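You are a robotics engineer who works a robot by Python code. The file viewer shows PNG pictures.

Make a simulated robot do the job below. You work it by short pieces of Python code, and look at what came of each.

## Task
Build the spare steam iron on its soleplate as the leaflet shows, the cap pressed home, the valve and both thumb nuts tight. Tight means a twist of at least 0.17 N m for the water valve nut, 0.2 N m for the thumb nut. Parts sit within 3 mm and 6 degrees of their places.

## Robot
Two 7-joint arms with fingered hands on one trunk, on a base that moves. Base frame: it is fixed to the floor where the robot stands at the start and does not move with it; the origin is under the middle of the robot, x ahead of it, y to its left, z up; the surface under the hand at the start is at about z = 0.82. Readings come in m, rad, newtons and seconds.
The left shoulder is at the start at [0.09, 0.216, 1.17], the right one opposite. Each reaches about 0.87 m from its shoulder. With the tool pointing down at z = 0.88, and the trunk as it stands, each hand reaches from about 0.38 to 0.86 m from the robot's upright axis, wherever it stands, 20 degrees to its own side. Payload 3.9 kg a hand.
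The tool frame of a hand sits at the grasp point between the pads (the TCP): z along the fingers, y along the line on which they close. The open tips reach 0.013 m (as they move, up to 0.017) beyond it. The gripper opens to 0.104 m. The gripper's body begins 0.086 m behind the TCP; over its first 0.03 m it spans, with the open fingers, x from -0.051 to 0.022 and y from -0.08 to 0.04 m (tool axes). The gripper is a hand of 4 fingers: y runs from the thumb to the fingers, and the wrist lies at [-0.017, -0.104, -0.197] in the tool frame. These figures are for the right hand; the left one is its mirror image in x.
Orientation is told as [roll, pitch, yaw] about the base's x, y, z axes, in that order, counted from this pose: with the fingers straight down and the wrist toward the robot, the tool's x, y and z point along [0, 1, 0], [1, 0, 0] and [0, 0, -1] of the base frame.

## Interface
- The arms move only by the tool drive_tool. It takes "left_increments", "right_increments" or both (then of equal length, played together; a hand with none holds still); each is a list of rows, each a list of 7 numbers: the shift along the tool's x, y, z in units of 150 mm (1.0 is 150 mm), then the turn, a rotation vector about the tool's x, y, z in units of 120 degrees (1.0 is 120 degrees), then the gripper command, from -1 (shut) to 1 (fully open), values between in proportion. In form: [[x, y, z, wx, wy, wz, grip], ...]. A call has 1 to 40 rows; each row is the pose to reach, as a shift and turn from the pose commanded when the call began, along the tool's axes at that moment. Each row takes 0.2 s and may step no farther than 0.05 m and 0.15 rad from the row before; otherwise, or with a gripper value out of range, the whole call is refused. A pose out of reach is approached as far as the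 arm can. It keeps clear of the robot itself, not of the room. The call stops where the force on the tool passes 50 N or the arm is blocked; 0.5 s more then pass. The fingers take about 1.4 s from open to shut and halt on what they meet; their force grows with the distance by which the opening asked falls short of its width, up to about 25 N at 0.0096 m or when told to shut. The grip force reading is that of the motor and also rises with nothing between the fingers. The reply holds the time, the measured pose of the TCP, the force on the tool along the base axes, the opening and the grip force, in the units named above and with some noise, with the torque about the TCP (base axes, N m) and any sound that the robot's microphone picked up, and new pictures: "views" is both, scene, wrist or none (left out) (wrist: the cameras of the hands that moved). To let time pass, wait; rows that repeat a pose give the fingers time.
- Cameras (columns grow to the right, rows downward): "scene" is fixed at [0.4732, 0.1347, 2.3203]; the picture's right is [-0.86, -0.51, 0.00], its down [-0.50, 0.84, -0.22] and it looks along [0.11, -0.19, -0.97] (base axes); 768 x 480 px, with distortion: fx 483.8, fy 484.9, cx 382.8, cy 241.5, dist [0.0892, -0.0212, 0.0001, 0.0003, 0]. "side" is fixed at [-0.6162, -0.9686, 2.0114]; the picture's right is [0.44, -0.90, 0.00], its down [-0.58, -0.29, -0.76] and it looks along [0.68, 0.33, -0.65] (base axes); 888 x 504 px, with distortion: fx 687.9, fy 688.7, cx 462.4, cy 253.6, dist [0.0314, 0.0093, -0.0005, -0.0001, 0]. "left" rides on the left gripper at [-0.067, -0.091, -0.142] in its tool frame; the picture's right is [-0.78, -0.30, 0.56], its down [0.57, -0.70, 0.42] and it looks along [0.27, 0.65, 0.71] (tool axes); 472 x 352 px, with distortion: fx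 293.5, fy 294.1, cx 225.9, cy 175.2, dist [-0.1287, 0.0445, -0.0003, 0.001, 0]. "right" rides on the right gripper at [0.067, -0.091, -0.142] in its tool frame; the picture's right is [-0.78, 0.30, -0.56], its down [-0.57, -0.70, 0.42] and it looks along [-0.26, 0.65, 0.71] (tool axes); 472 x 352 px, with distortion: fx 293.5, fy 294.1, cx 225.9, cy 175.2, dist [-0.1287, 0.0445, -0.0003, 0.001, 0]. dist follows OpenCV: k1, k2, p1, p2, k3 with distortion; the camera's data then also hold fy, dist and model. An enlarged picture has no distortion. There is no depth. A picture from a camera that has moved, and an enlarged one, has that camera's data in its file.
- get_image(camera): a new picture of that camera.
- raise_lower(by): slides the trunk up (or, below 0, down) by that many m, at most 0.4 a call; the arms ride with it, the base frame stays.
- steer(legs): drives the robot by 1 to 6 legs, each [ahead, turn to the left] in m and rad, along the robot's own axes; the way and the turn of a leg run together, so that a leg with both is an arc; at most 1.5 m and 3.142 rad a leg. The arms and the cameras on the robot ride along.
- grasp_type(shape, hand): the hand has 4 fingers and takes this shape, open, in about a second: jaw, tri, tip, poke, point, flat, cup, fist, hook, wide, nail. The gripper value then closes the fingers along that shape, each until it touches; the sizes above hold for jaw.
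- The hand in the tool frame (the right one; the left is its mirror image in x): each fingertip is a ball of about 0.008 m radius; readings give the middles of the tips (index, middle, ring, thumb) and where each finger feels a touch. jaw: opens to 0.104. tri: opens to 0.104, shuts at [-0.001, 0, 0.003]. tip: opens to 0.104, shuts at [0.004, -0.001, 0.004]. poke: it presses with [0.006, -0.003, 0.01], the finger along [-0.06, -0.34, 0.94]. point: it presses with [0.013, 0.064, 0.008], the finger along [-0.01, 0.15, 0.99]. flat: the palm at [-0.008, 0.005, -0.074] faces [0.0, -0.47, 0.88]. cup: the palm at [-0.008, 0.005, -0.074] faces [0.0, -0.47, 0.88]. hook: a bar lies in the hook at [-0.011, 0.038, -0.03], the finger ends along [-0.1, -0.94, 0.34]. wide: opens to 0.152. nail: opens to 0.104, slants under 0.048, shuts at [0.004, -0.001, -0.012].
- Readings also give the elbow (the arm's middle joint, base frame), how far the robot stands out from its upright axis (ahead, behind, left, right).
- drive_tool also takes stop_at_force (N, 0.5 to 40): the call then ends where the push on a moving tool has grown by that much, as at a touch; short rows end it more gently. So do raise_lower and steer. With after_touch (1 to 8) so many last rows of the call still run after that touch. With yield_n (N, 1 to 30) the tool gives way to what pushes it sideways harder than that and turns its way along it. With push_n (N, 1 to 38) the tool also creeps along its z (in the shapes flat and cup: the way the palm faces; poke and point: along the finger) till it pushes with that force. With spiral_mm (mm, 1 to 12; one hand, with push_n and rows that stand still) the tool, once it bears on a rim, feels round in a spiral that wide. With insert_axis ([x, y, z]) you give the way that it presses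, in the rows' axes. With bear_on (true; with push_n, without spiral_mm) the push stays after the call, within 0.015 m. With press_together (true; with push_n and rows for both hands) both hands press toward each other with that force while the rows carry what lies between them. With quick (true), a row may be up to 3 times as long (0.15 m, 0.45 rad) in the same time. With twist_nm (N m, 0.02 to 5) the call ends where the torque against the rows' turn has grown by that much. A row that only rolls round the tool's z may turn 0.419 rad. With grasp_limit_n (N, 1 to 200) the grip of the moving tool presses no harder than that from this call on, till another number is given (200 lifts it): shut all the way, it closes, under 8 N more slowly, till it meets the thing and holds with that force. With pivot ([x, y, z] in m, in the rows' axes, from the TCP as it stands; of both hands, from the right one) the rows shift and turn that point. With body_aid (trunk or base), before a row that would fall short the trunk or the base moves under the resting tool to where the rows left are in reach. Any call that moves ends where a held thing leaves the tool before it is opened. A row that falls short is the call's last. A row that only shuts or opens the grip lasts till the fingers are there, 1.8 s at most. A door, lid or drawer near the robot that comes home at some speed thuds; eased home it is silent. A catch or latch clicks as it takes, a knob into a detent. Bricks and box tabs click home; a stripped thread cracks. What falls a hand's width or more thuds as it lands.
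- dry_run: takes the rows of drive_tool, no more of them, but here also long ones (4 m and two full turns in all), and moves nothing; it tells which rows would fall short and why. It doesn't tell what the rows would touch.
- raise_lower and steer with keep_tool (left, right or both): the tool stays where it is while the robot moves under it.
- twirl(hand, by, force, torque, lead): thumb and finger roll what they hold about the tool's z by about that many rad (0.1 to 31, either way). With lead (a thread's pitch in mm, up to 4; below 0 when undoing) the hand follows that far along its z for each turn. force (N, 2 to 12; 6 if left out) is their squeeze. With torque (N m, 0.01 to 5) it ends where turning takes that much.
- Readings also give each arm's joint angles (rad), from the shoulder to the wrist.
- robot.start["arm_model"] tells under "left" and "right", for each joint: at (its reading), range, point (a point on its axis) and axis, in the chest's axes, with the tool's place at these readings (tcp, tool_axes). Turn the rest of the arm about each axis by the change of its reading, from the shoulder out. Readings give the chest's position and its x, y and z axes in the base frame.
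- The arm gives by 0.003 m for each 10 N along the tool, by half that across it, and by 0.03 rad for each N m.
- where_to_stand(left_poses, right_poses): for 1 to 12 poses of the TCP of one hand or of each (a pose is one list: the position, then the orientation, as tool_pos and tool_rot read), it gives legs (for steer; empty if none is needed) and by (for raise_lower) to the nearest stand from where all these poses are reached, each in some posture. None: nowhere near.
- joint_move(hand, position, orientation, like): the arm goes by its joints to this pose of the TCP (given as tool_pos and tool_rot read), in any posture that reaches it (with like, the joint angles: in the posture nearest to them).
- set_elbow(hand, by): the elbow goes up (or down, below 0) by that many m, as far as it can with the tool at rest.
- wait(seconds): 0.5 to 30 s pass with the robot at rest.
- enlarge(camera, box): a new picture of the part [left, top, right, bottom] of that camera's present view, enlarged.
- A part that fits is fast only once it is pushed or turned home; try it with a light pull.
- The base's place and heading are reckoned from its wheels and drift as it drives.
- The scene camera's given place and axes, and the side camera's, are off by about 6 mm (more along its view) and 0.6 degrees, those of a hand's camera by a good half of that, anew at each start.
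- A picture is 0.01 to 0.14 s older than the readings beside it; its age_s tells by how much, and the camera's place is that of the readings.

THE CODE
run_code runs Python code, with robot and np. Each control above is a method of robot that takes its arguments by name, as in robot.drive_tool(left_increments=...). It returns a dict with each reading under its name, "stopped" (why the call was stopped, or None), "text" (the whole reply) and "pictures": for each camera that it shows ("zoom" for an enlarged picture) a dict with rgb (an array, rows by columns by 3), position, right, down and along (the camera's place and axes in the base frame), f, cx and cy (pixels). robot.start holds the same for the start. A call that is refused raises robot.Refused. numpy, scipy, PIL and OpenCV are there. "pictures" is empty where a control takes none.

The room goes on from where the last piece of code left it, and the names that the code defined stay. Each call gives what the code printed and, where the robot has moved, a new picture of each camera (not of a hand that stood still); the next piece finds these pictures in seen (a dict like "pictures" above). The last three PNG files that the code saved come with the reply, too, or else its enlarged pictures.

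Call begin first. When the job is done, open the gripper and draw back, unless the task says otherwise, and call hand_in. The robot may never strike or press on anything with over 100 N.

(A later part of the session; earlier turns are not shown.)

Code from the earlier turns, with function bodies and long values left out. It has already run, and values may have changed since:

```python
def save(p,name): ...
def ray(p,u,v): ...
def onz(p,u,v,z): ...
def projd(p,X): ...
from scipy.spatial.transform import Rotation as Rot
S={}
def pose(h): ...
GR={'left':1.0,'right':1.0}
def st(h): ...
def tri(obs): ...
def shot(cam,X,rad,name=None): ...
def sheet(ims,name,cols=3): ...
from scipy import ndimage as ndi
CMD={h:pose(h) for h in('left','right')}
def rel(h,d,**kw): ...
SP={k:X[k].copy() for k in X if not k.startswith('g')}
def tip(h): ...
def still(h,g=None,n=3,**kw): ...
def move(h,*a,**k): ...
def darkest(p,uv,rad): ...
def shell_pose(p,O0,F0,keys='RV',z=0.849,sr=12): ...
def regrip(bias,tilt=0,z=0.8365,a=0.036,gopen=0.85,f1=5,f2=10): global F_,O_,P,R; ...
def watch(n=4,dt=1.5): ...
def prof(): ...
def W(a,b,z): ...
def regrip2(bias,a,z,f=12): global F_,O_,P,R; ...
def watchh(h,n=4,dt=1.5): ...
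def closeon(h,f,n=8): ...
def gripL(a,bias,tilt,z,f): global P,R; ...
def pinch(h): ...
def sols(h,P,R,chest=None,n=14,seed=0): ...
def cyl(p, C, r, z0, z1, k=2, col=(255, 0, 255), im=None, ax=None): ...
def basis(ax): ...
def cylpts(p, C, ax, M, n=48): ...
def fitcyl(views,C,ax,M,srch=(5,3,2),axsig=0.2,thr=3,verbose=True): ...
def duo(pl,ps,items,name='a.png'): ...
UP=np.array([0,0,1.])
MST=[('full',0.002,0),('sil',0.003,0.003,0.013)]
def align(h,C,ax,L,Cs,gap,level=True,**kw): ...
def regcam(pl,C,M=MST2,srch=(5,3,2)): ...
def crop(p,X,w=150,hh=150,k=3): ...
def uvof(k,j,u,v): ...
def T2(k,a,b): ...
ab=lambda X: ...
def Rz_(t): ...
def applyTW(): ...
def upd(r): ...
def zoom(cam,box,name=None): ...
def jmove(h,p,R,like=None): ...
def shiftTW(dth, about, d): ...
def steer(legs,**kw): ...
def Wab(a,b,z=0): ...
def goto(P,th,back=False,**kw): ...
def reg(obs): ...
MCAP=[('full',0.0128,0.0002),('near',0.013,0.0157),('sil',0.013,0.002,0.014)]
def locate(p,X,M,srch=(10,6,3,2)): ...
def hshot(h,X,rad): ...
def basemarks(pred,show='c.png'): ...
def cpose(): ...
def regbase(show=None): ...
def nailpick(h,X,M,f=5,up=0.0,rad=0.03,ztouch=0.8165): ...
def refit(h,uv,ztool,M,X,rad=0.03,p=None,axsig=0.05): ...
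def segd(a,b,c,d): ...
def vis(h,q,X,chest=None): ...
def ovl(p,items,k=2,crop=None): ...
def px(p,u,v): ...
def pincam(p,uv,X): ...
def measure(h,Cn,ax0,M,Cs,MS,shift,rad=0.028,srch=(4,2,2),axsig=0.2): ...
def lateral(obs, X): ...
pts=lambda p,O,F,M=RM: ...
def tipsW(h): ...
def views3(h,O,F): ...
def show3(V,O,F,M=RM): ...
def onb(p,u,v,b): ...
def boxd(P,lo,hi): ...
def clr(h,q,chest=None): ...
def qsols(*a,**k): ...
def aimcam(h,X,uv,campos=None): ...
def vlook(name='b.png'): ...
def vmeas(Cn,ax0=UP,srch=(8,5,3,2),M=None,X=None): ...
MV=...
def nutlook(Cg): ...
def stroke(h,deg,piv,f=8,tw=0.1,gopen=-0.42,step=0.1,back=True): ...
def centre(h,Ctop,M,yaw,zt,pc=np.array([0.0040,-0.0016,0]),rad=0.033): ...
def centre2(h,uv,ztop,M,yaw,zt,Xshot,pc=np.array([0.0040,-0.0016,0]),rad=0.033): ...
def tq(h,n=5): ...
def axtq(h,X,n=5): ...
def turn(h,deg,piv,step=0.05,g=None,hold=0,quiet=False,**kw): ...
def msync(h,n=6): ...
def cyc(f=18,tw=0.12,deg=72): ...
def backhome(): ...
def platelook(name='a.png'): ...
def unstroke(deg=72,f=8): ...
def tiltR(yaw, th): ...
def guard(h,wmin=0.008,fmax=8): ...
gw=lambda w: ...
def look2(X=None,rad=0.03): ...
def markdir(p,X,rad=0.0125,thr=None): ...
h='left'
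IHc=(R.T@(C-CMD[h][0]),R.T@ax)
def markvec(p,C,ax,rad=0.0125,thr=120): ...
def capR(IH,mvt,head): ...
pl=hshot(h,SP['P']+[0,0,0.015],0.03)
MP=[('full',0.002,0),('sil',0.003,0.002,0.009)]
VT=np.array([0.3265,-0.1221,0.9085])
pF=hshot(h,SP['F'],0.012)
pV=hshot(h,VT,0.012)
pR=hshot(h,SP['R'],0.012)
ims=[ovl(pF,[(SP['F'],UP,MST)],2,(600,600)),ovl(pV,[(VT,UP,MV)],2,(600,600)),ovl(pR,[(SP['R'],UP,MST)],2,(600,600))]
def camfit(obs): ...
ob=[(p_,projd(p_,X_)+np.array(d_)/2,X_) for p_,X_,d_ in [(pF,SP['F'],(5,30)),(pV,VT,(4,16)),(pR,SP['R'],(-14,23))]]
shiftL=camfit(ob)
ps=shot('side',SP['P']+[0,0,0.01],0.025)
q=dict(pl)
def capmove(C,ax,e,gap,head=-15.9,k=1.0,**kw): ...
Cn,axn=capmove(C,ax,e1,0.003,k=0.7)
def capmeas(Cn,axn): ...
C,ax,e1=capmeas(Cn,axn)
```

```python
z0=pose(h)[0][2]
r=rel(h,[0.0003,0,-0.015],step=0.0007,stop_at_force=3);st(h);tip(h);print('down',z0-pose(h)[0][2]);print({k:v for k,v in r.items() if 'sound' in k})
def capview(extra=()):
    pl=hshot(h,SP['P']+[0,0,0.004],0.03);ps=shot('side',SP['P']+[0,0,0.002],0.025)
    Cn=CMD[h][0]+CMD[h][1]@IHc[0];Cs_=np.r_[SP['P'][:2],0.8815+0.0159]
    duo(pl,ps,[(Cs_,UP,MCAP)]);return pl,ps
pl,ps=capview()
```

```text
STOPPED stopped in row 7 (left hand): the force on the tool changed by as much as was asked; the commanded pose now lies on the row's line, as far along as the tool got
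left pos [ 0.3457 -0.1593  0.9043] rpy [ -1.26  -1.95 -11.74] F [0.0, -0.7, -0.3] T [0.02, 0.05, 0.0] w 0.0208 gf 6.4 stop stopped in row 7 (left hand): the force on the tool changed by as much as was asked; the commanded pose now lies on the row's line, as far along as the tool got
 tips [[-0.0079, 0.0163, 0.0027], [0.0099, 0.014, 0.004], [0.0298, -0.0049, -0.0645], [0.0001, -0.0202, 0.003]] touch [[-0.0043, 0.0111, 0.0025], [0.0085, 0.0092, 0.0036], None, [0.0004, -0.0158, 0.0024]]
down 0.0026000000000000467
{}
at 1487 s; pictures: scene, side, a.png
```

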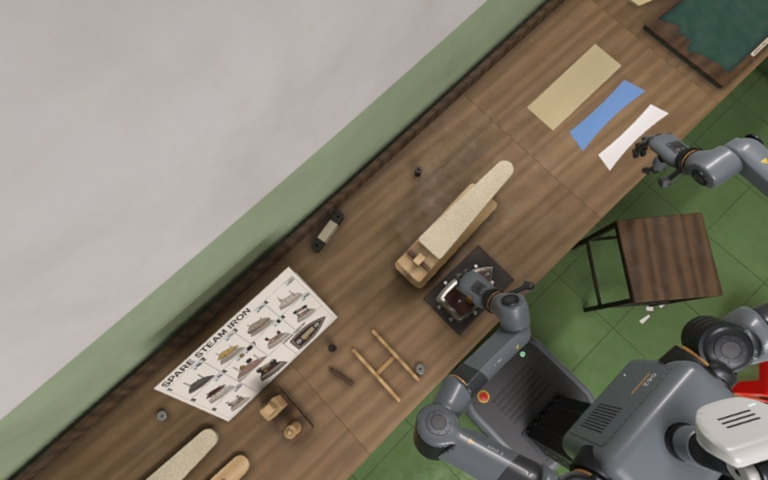

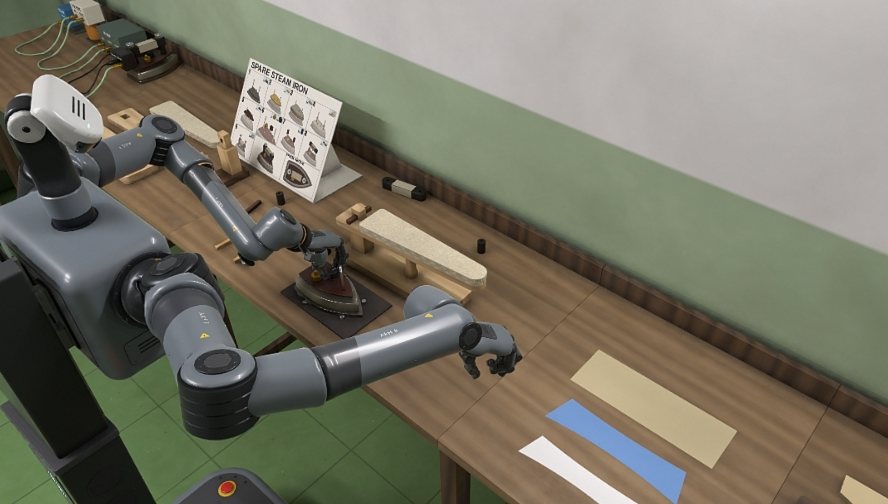

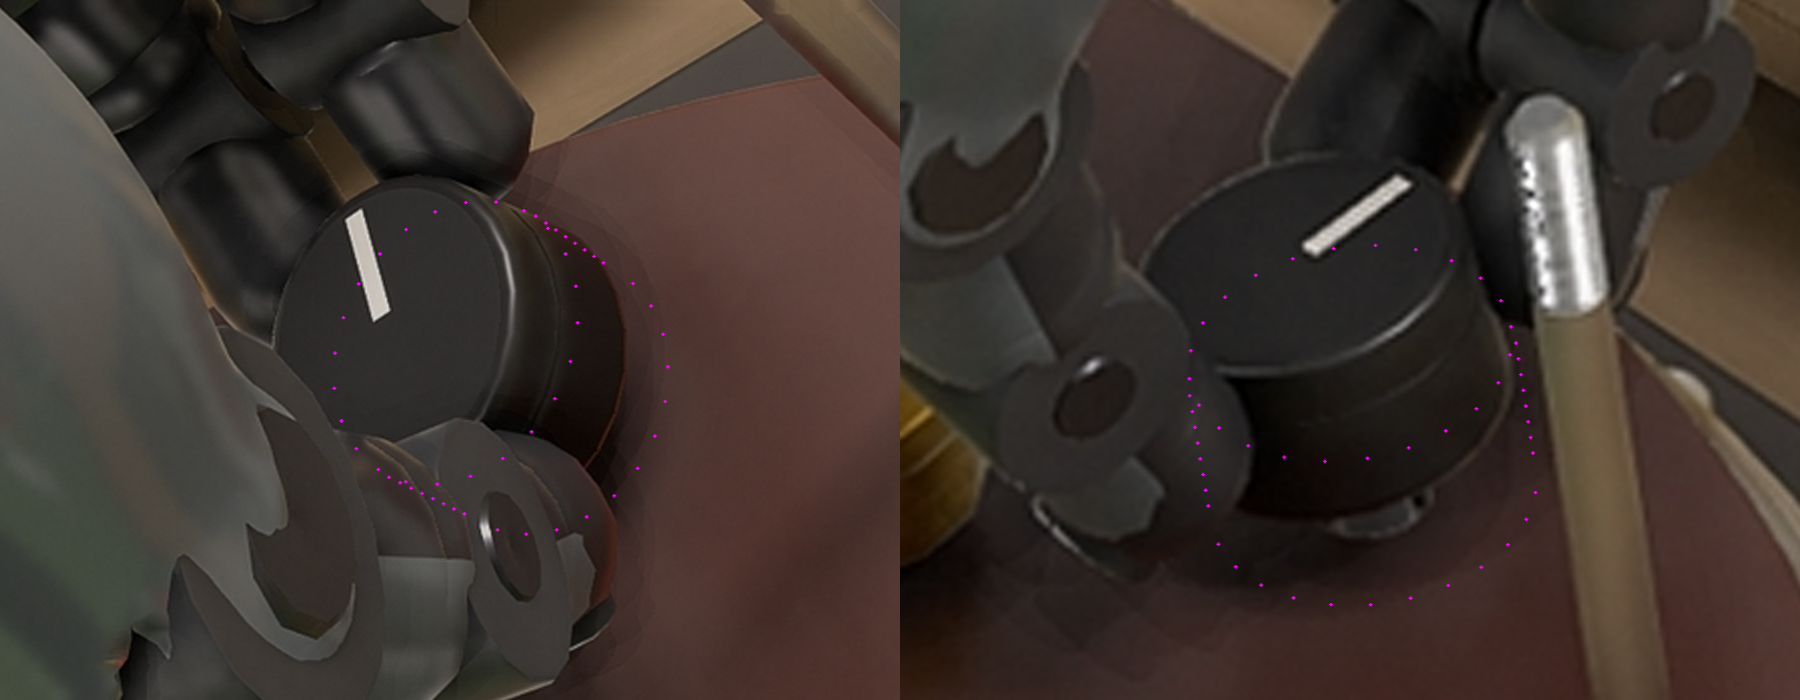

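```python
def markc(p,uv0,rad,thr=120):
    im=p['rgb'].astype(float).min(2);yy,xx=np.mgrid[:im.shape[0],:im.shape[1]]
    m=(np.hypot(xx-uv0[0],yy-uv0[1])<rad);w=np.clip(im-60,0,100)*m;lab,n=ndi.label((im>thr)&m);k=np.argmax(np.bincount(lab.ravel())[1:])+1
    w*=ndi.binary_dilation(lab==k,iterations=2);return np.array([(w*xx).sum(),(w*yy).sum()])/w.sum()
bv=np.array([np.cos(np.radians(-17)),np.sin(np.radians(-17)),0])
uv=markc(ps,px(ps,1357-900,214),16);Xm=onz(ps,*uv,0.9078);print('top centre from side',(Xm-0.0064*bv-SP['P'])*1000)
pF=hshot(h,SP['F'],0.012);pR=hshot(h,SP['R'],0.012)
sheet([ovl(pF,[(SP['F'],UP,MST)],2,(600,600)),ovl(pR,[(SP['R'],UP,MST)],2,(600,600))],'b.png',2)
C1,ax1=fitcyl([ps],Xm-0.0064*bv,np.array([-0.08,0.06,1]),MCAP,srch=(3,2,2),axsig=0.3)
uvl=markc(pl,px(pl,368,265),35);C0=onz(pl,*uvl,0.9078)-0.0064*bv
C2,ax2=fitcyl([pl],C0,np.array([-0.08,0.06,1]),MCAP,srch=(3,2,2),axsig=0.3)
sheet([ovl(pl,[(C2,ax2,MCAP)],2,(900,700)),ovl(ps,[(C1,ax1,MCAP)],5,(900,700))],'a.png',2)
```

```text
top centre from side [-1.5079  2.893  15.8869]
fit C [ 0.3364 -0.1642  0.9177] tilt xy deg [-4.2  6.2] med res px 0.32
fit C [ 0.3321 -0.1677  0.9107] tilt xy deg [-19.  -12.2] med res px 0.49
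at 1487 s; pictures: b.png, a.png
```

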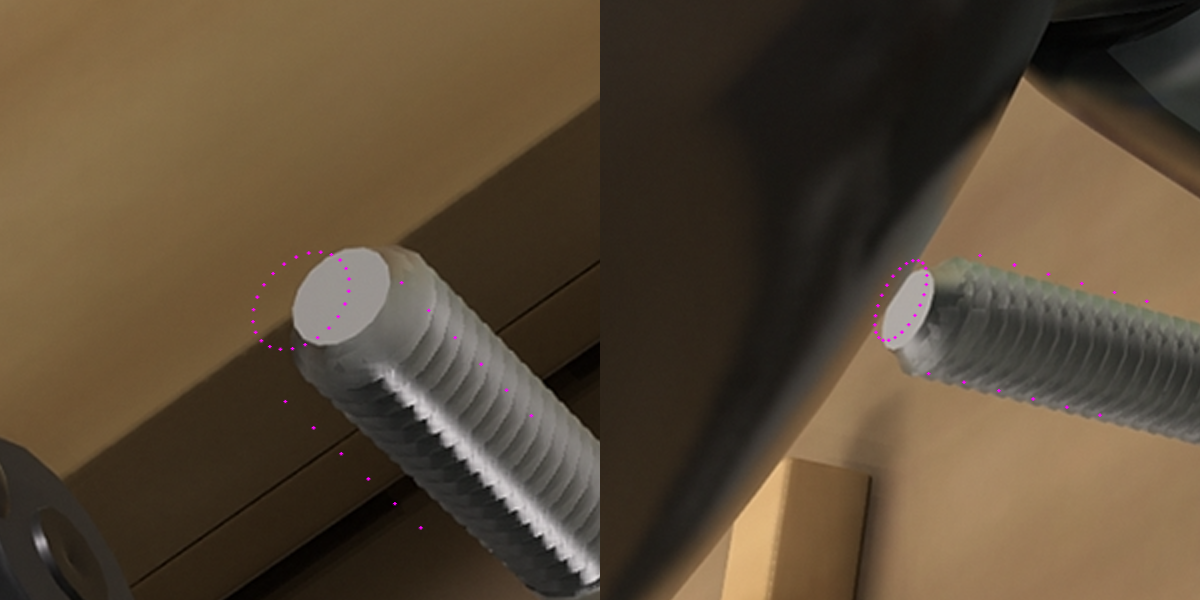

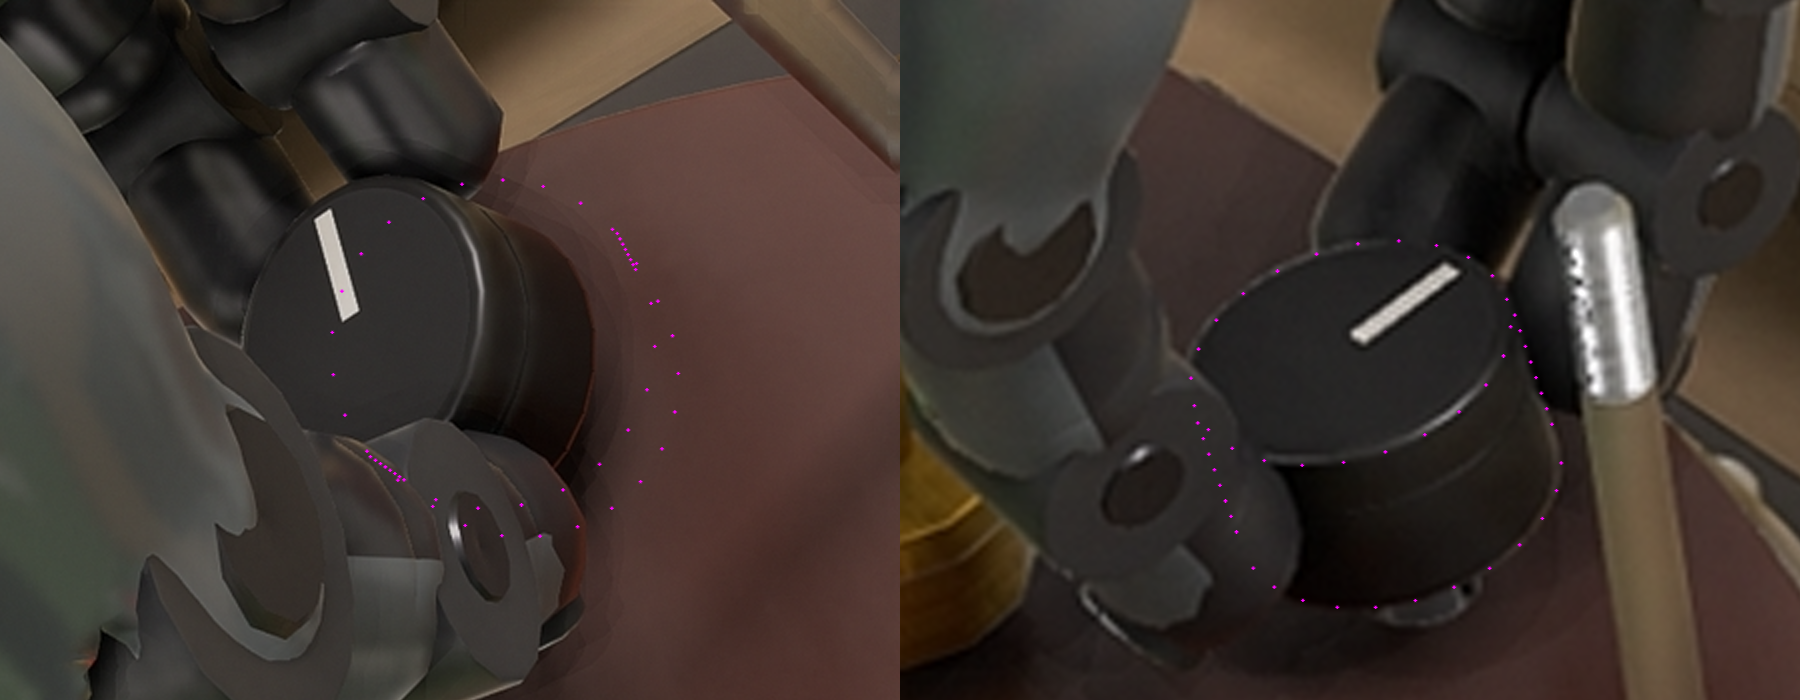

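```python
C=Xm-0.0064*bv;ax=ax1;e1=markvec(ps,C,ax)
rel(h,[0,0,0.003],step=0.001);C=C+[0,0,0.003]
Cn,axn=capmove(C,ax,e1,0.003,k=1.0);st(h)
pl=hshot(h,SP['P']+[0,0,0.012],0.03);ps=shot('side',SP['P']+[0,0,0.01],0.025);pF=hshot(h,SP['F'],0.012);pR=hshot(h,SP['R'],0.012)
sheet([ovl(pF,[(SP['F'],UP,MST)],2,(600,600)),ovl(pR,[(SP['R'],UP,MST)],2,(600,600))],'b.png',2)
duo(pl,ps,[(Cn,axn,MCAP)])
```

```text
mark axis -17.3 radial -22.9 74
left pos [ 0.3497 -0.161   0.9073] rpy [  4.13   3.32 -10.08] F [0.0, 0.4, 0.1] T [-0.03, 0.01, -0.04] w 0.0208 gf 7.5 stop None
at 1489 s; pictures: scene, left, side, b.png, a.png
```

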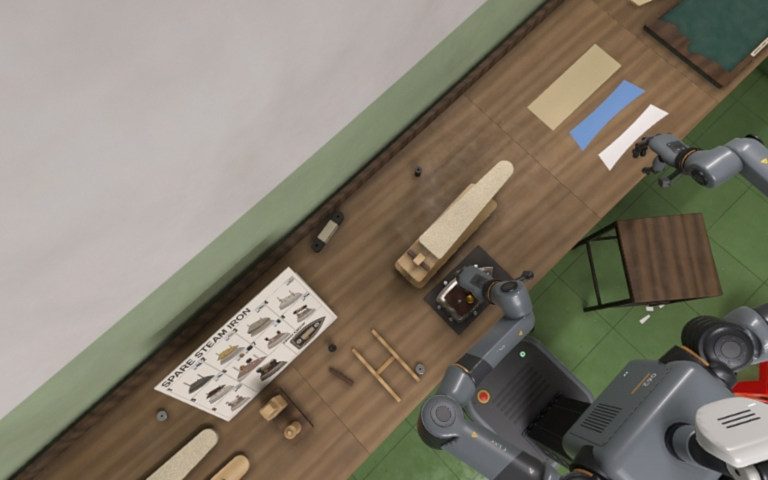

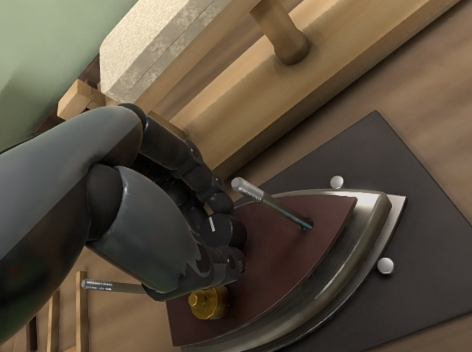

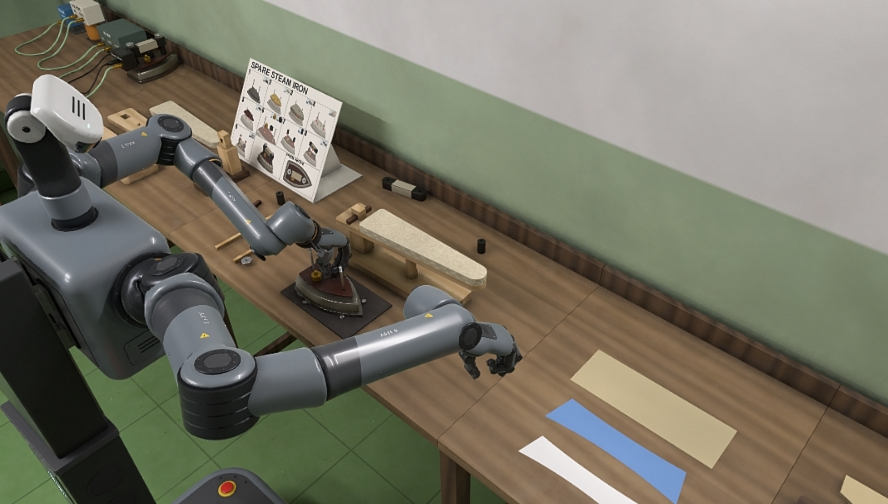

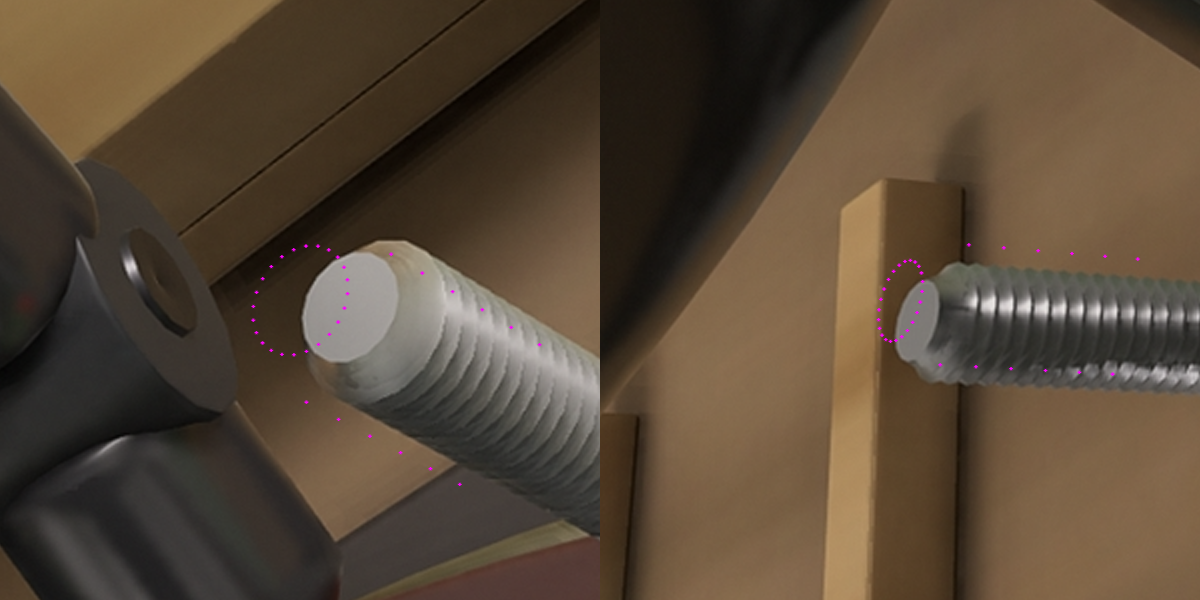

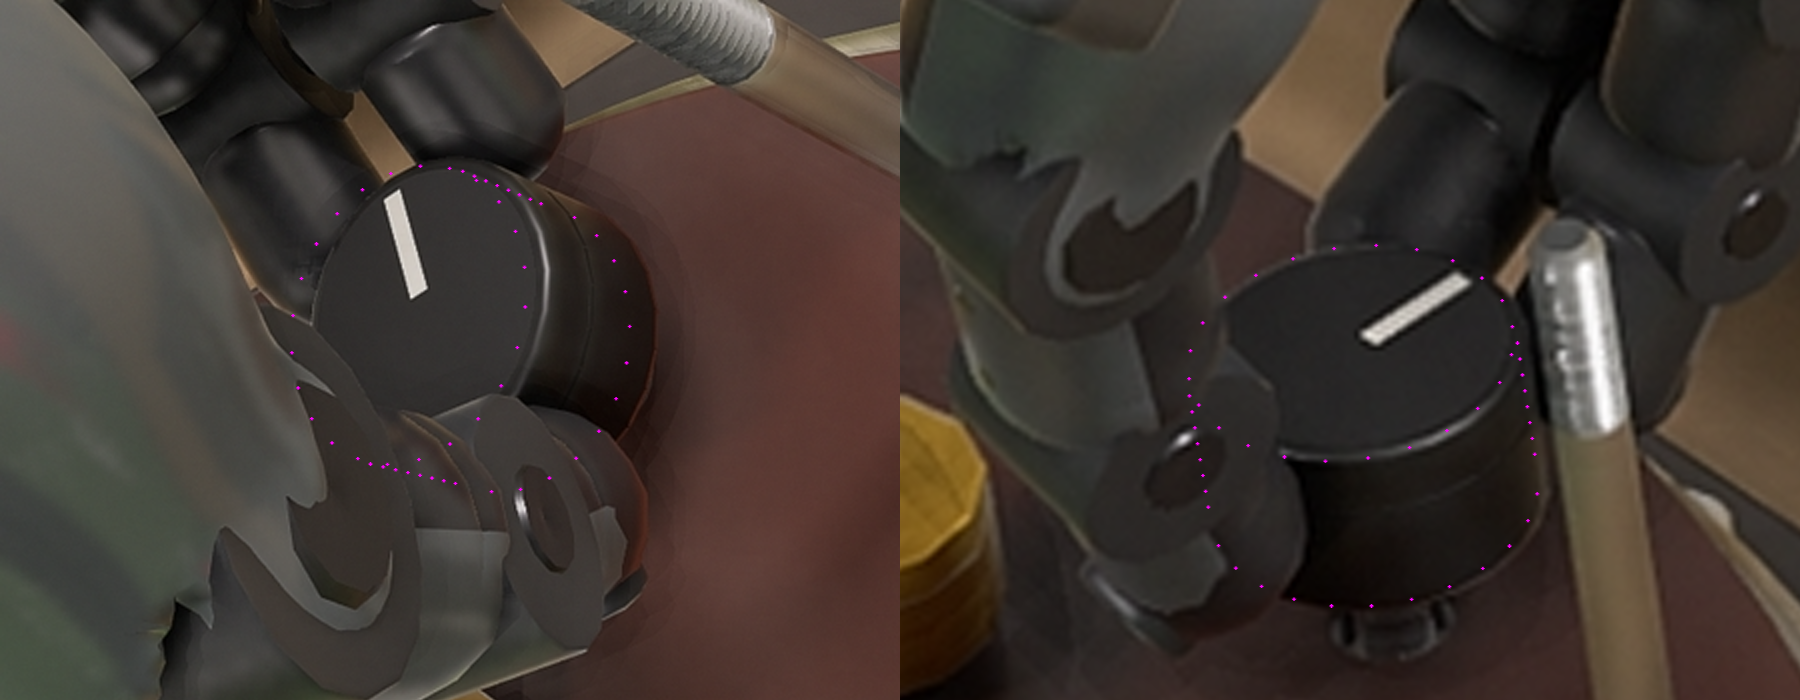

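```python
s=camfit([(pF,projd(pF,SP['F'])+np.array((49,7))/2,SP['F']),(pR,projd(pR,SP['R'])+np.array((16,20))/2,SP['R'])])
q=dict(pl,position=pl['position']+s)
uvl=markc(pl,px(pl,405,244),35);uvs=markc(ps,px(ps,1415-900,309),16)
Xm,e=tri([(q,uvl),(ps,uvs)]);print((Xm-0.0064*bv-SP['P'])*1000,e*1000)
for z in (0.9100,0.9108):print(z,(onz(ps,*uvs,z)-0.0064*bv-SP['P'])*1000,(onz(q,*uvl,z)-0.0064*bv-SP['P'])*1000)
C,ax=fitcyl([q,ps],Xm-0.0064*bv,UP,MCAP,srch=(3,2,2),axsig=0.2);print('bottom - pin',((C-ax*0.0157-SP['P'])*1000).round(2));e1=markvec(ps,C,ax);e1=markvec(q,C,ax)
duo(q,ps,[(C,ax,MCAP)])
```

```text
cam shift [ 1.96  1.17 -0.08] res [np.float64(0.11), np.float64(0.13)]
[-0.7628 -0.9994 20.0887] [0.1796 0.1796]
0.91 [ 0.7908  0.4712 18.0869] [ 0.9417 -0.1264 18.0869]
0.9108 [ 0.0844 -0.1105 18.8869] [ 0.3419 -0.4898 18.8869]
fit C [ 0.3472 -0.1599  0.9111] tilt xy deg [-0.1  1.6] med res px 0.70
bottom - pin [ 0.24 -1.56  3.5 ]
mark axis -16.7 radial -11.0 75
mark axis -15.7 radial -13.2 486
at 1489 s; pictures: a.png
```

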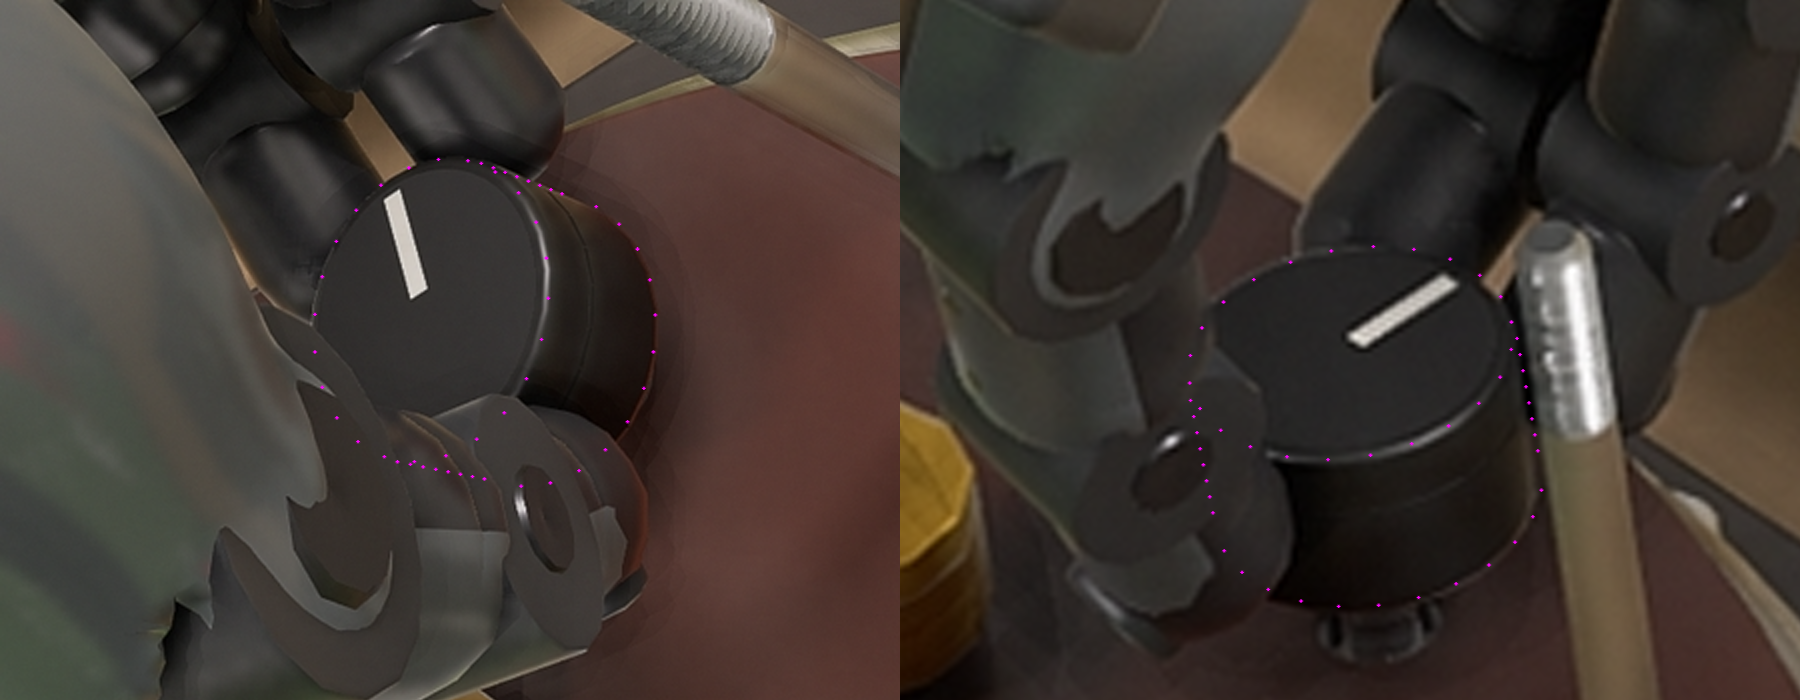

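```python
z0=pose(h)[0][2];p,R=CMD[h]
r=move(h,p+[0,0.0007,-0.015],R,via=[(p+[0,0.0007,-0.002],R)],step=0.0007,stop_at_force=2.5);st(h);tip(h);print('down',z0-pose(h)[0][2]);print({k:v for k,v in r.items() if 'sound' in k})
pl,ps=capview()
```

```text
STOPPED stopped in row 22 (left hand): the force on the tool changed by as much as was asked; the commanded pose now lies on the row's line, as far along as the tool got
left pos [ 0.348  -0.161   0.8958] rpy [  4.07   3.09 -10.08] F [1.5, 0.5, 0.2] T [0.0, -0.05, -0.03] w 0.0195 gf 7.4 stop stopped in row 22 (left hand): the force on the tool changed by as much as was asked; the commanded pose now lies on the row's line, as far along as the tool got
 tips [[-0.0078, 0.0151, 0.0026], [0.0109, 0.0123, 0.0037], [0.0298, -0.0049, -0.0645], [-0.0005, -0.0184, 0.0017]] touch [[-0.0078, 0.0113, 0.0061], [0.0083, 0.0092, 0.006], None, [-0.0013, -0.0146, 0.0016]]
down 0.011499999999999955
{}
at 1494 s; pictures: scene, left, side, a.png
```

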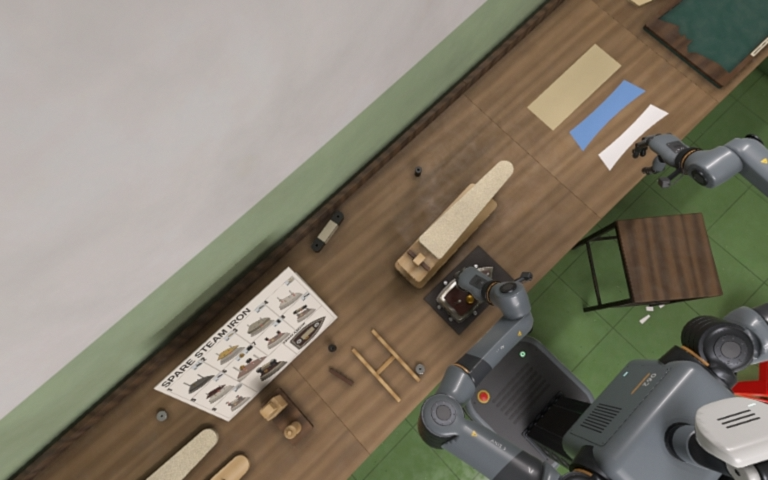

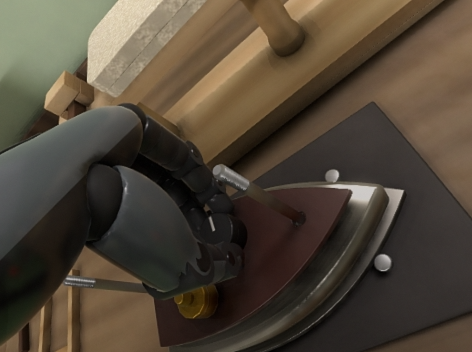

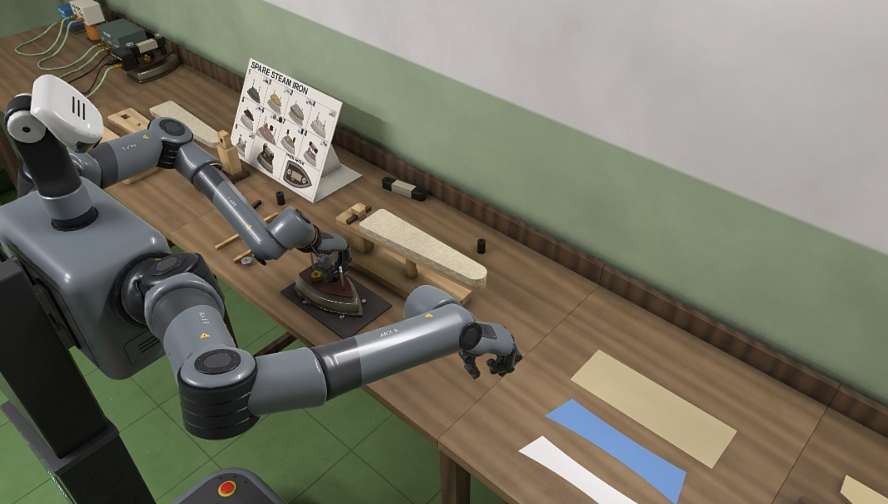

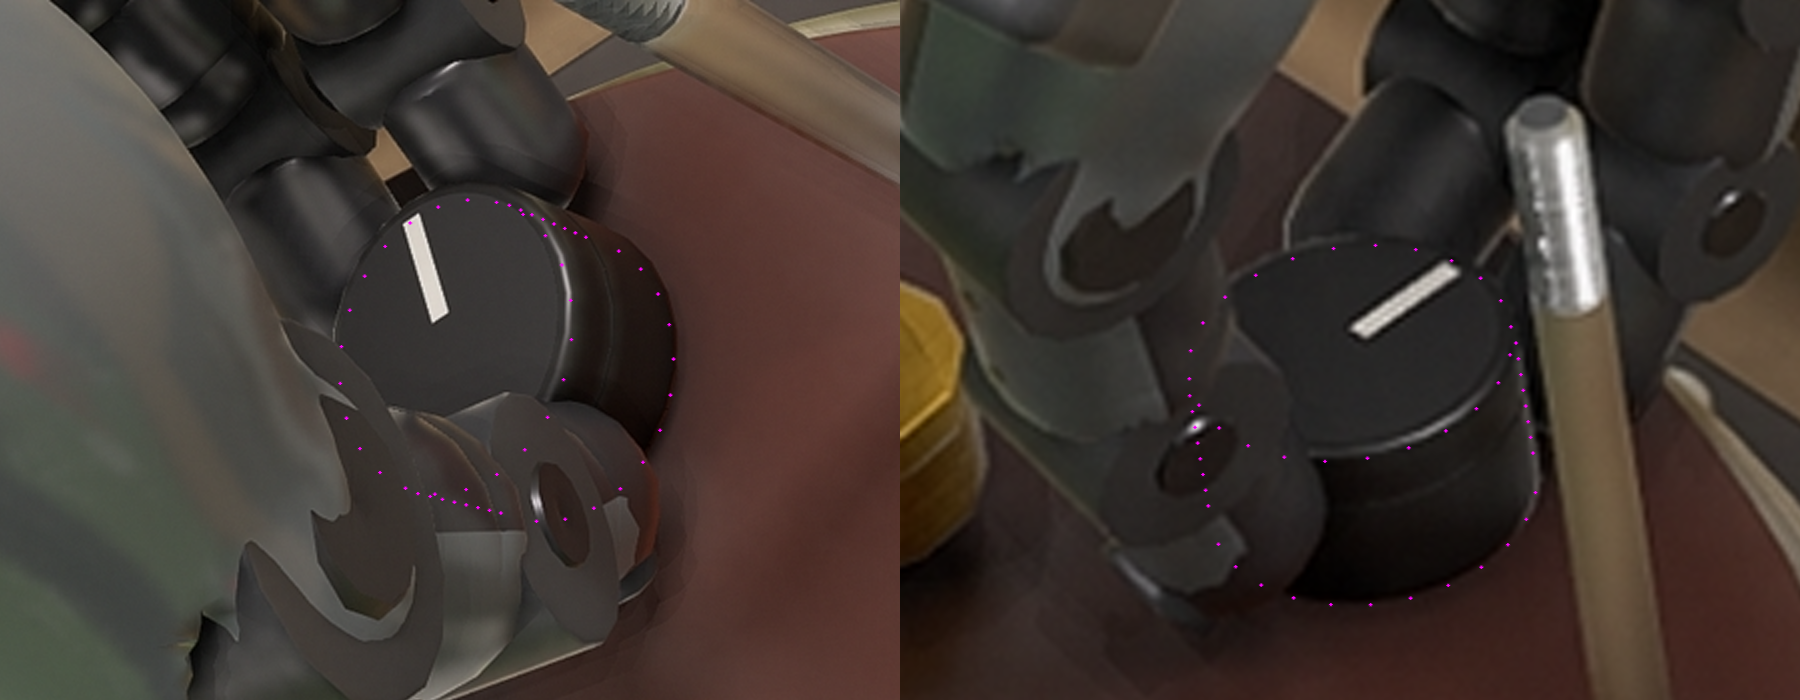

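```python
Cc=np.r_[SP['P'][:2],0.898];markvec(ps,Cc,UP);markvec(pl,Cc+[0.0005,0,0],UP)
still(h,g=-0.32,n=5,grasp_limit_n=200);st(h);tip(h)
rel(h,[0,0,0.03],step=0.004,stop_at_force=3);rel(h,[0,0,0.08],step=0.02,stop_at_force=4)
def capstate(name='a.png'):
    ps=shot('side',SP['P']+[0,0,0.002],0.025);Cs_=np.r_[SP['P'][:2],0.8975]
    uv=markc(ps,projd(ps,Cs_+0.0064*bv),20);d=ray(ps,*uv);o=ps['position'];T=Cs_+0.0064*bv
    t=((T-o)[:2]@d[:2])/(d[:2]@d[:2]);X=o+t*d;print('top z %.4f lateral %.2f'%(X[2],1000*np.cross(d[:2]/np.linalg.norm(d[:2]),(X-T)[:2])));markvec(ps,np.r_[Cs_[:2],X[2]],UP)
    pl=hshot('left',SP['P'],0.04);duo(pl,ps,[(Cs_,UP,MCAP)],name);return X[2]
capstate()
```

```text
mark axis -13.9 radial -9.0 77
mark axis -14.1 radial -16.3 492
left pos [ 0.349  -0.1609  0.8946] rpy [  4.01   3.21 -10.08] F [0.0, -0.9, 0.0] T [0.01, -0.01, -0.01] w 0.0364 gf 0.2 stop None
 tips [[-0.0092, 0.0257, 0.0038], [0.0106, 0.0249, 0.0038], [0.0302, -0.0071, -0.0546], [0.0, -0.0263, 0.003]] touch None
top z 0.8987 lateral 0.42
mark axis -14.1 radial -14.9 91
at 1502 s; pictures: scene, left, side, a.png
```

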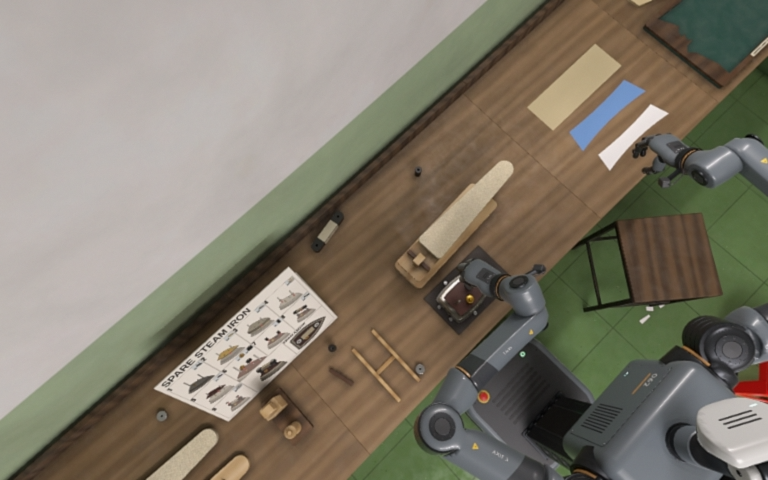

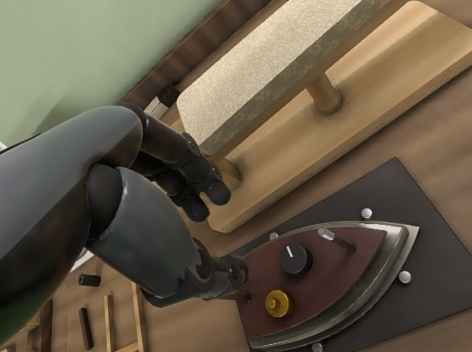

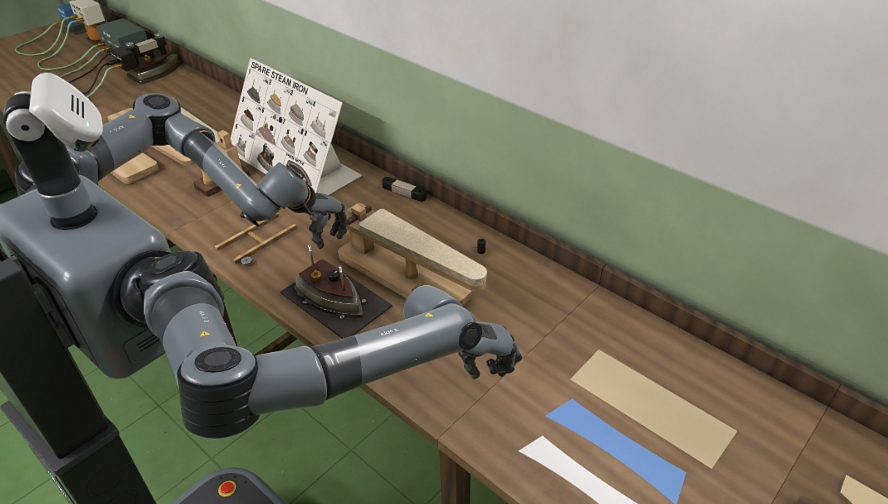

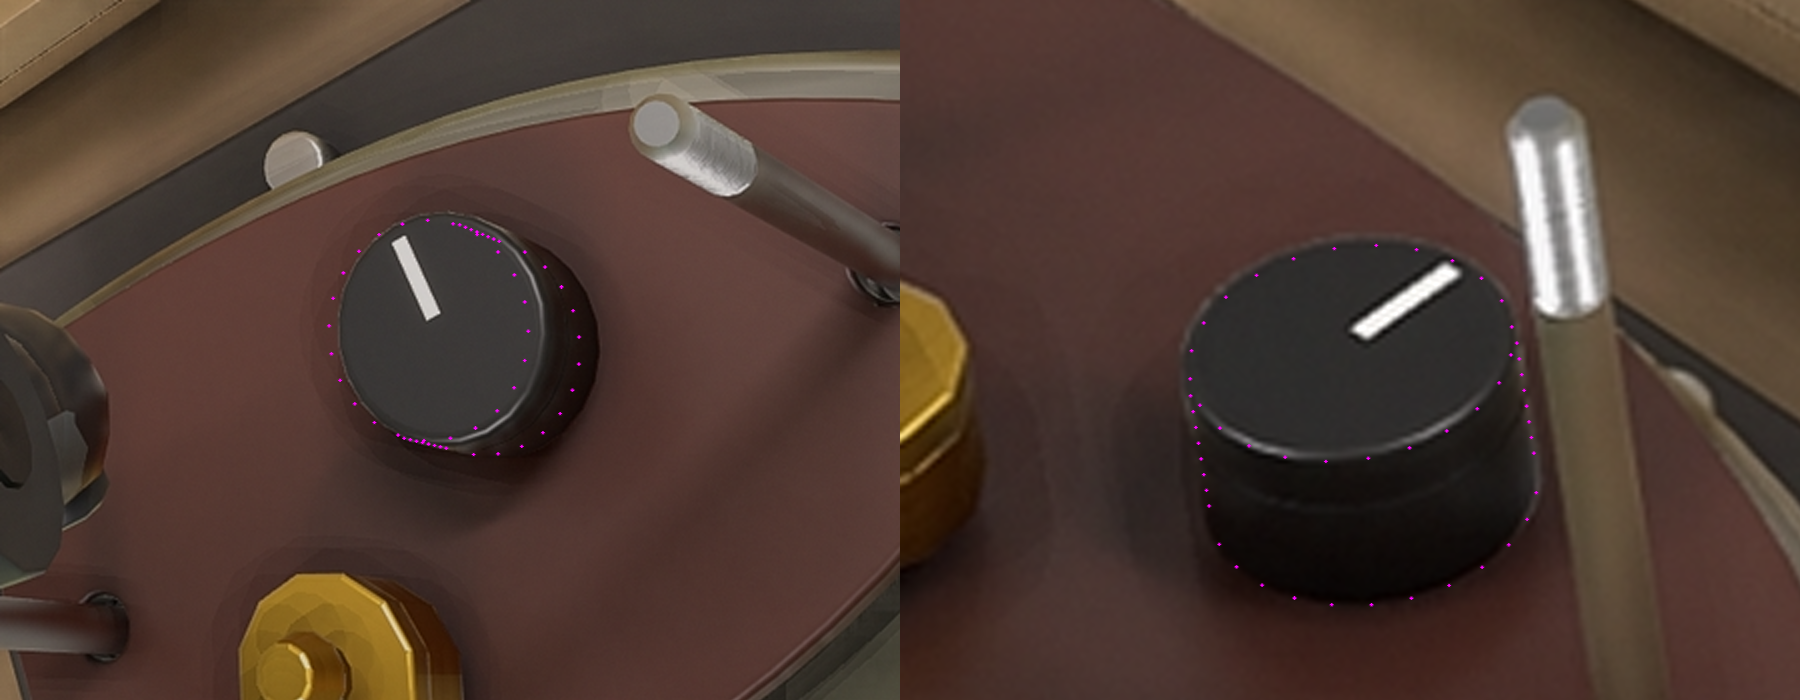

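```python
msync(h,2);rel(h,[0,0,0.02])
r=upd(robot.grasp_type(shape='poke',hand='left'));GR[h]=-1;still(h,g=-1,n=3);tip(h)
RK=tiltR(-35,20);bl=np.array([-0.006,-0.001,0.002]);CT=np.r_[SP['P'][:2],0.8987]
pK=CT+[0,0,0.008]-RK@bl
move(h,pK+[0,0,0.10],RK,step=0.02,check=True);r=move(h,pK+[0,0,0.012],RK,step=0.008,stop_at_force=3);st(h);tip(h);print(clr(h,S['left_joint angles']))
pl=hshot(h,CT,0.03);ps=shot('side',CT+[0,0,0.005],0.025);b_=CMD[h][0]+RK@np.array(S['left_fingertips'][0])
duo(pl,ps,[(CT,UP,MCAP),(b_,UP,[('full',0.008,0)])])
```

```text
msync [ 0.3499 -0.1602  1.0053] [  4.01   3.21 -10.08]
 tips [[-0.0065, 0.0007, 0.0028], [0.0106, -0.0036, -0.0457], [0.0302, -0.0065, -0.054], [-0.0067, -0.0024, -0.0396]] touch None
left pos [ 0.3499 -0.1552  0.9204] rpy [  0.11 -20.11 -34.89] F [0.0, 0.5, -0.7] T [0.0, 0.02, -0.01] w 0.0002 gf 0.0 stop None
 tips [[-0.0065, 0.0007, 0.0028], [0.0106, -0.0036, -0.0457], [0.0302, -0.0065, -0.054], [-0.0067, -0.0024, -0.0396]] touch None
{'board': 0.175, 'studs': 0.076, 'table': 0.151, 'leaflet': 0.353}
at 1511 s; pictures: scene, left, side, a.png
```

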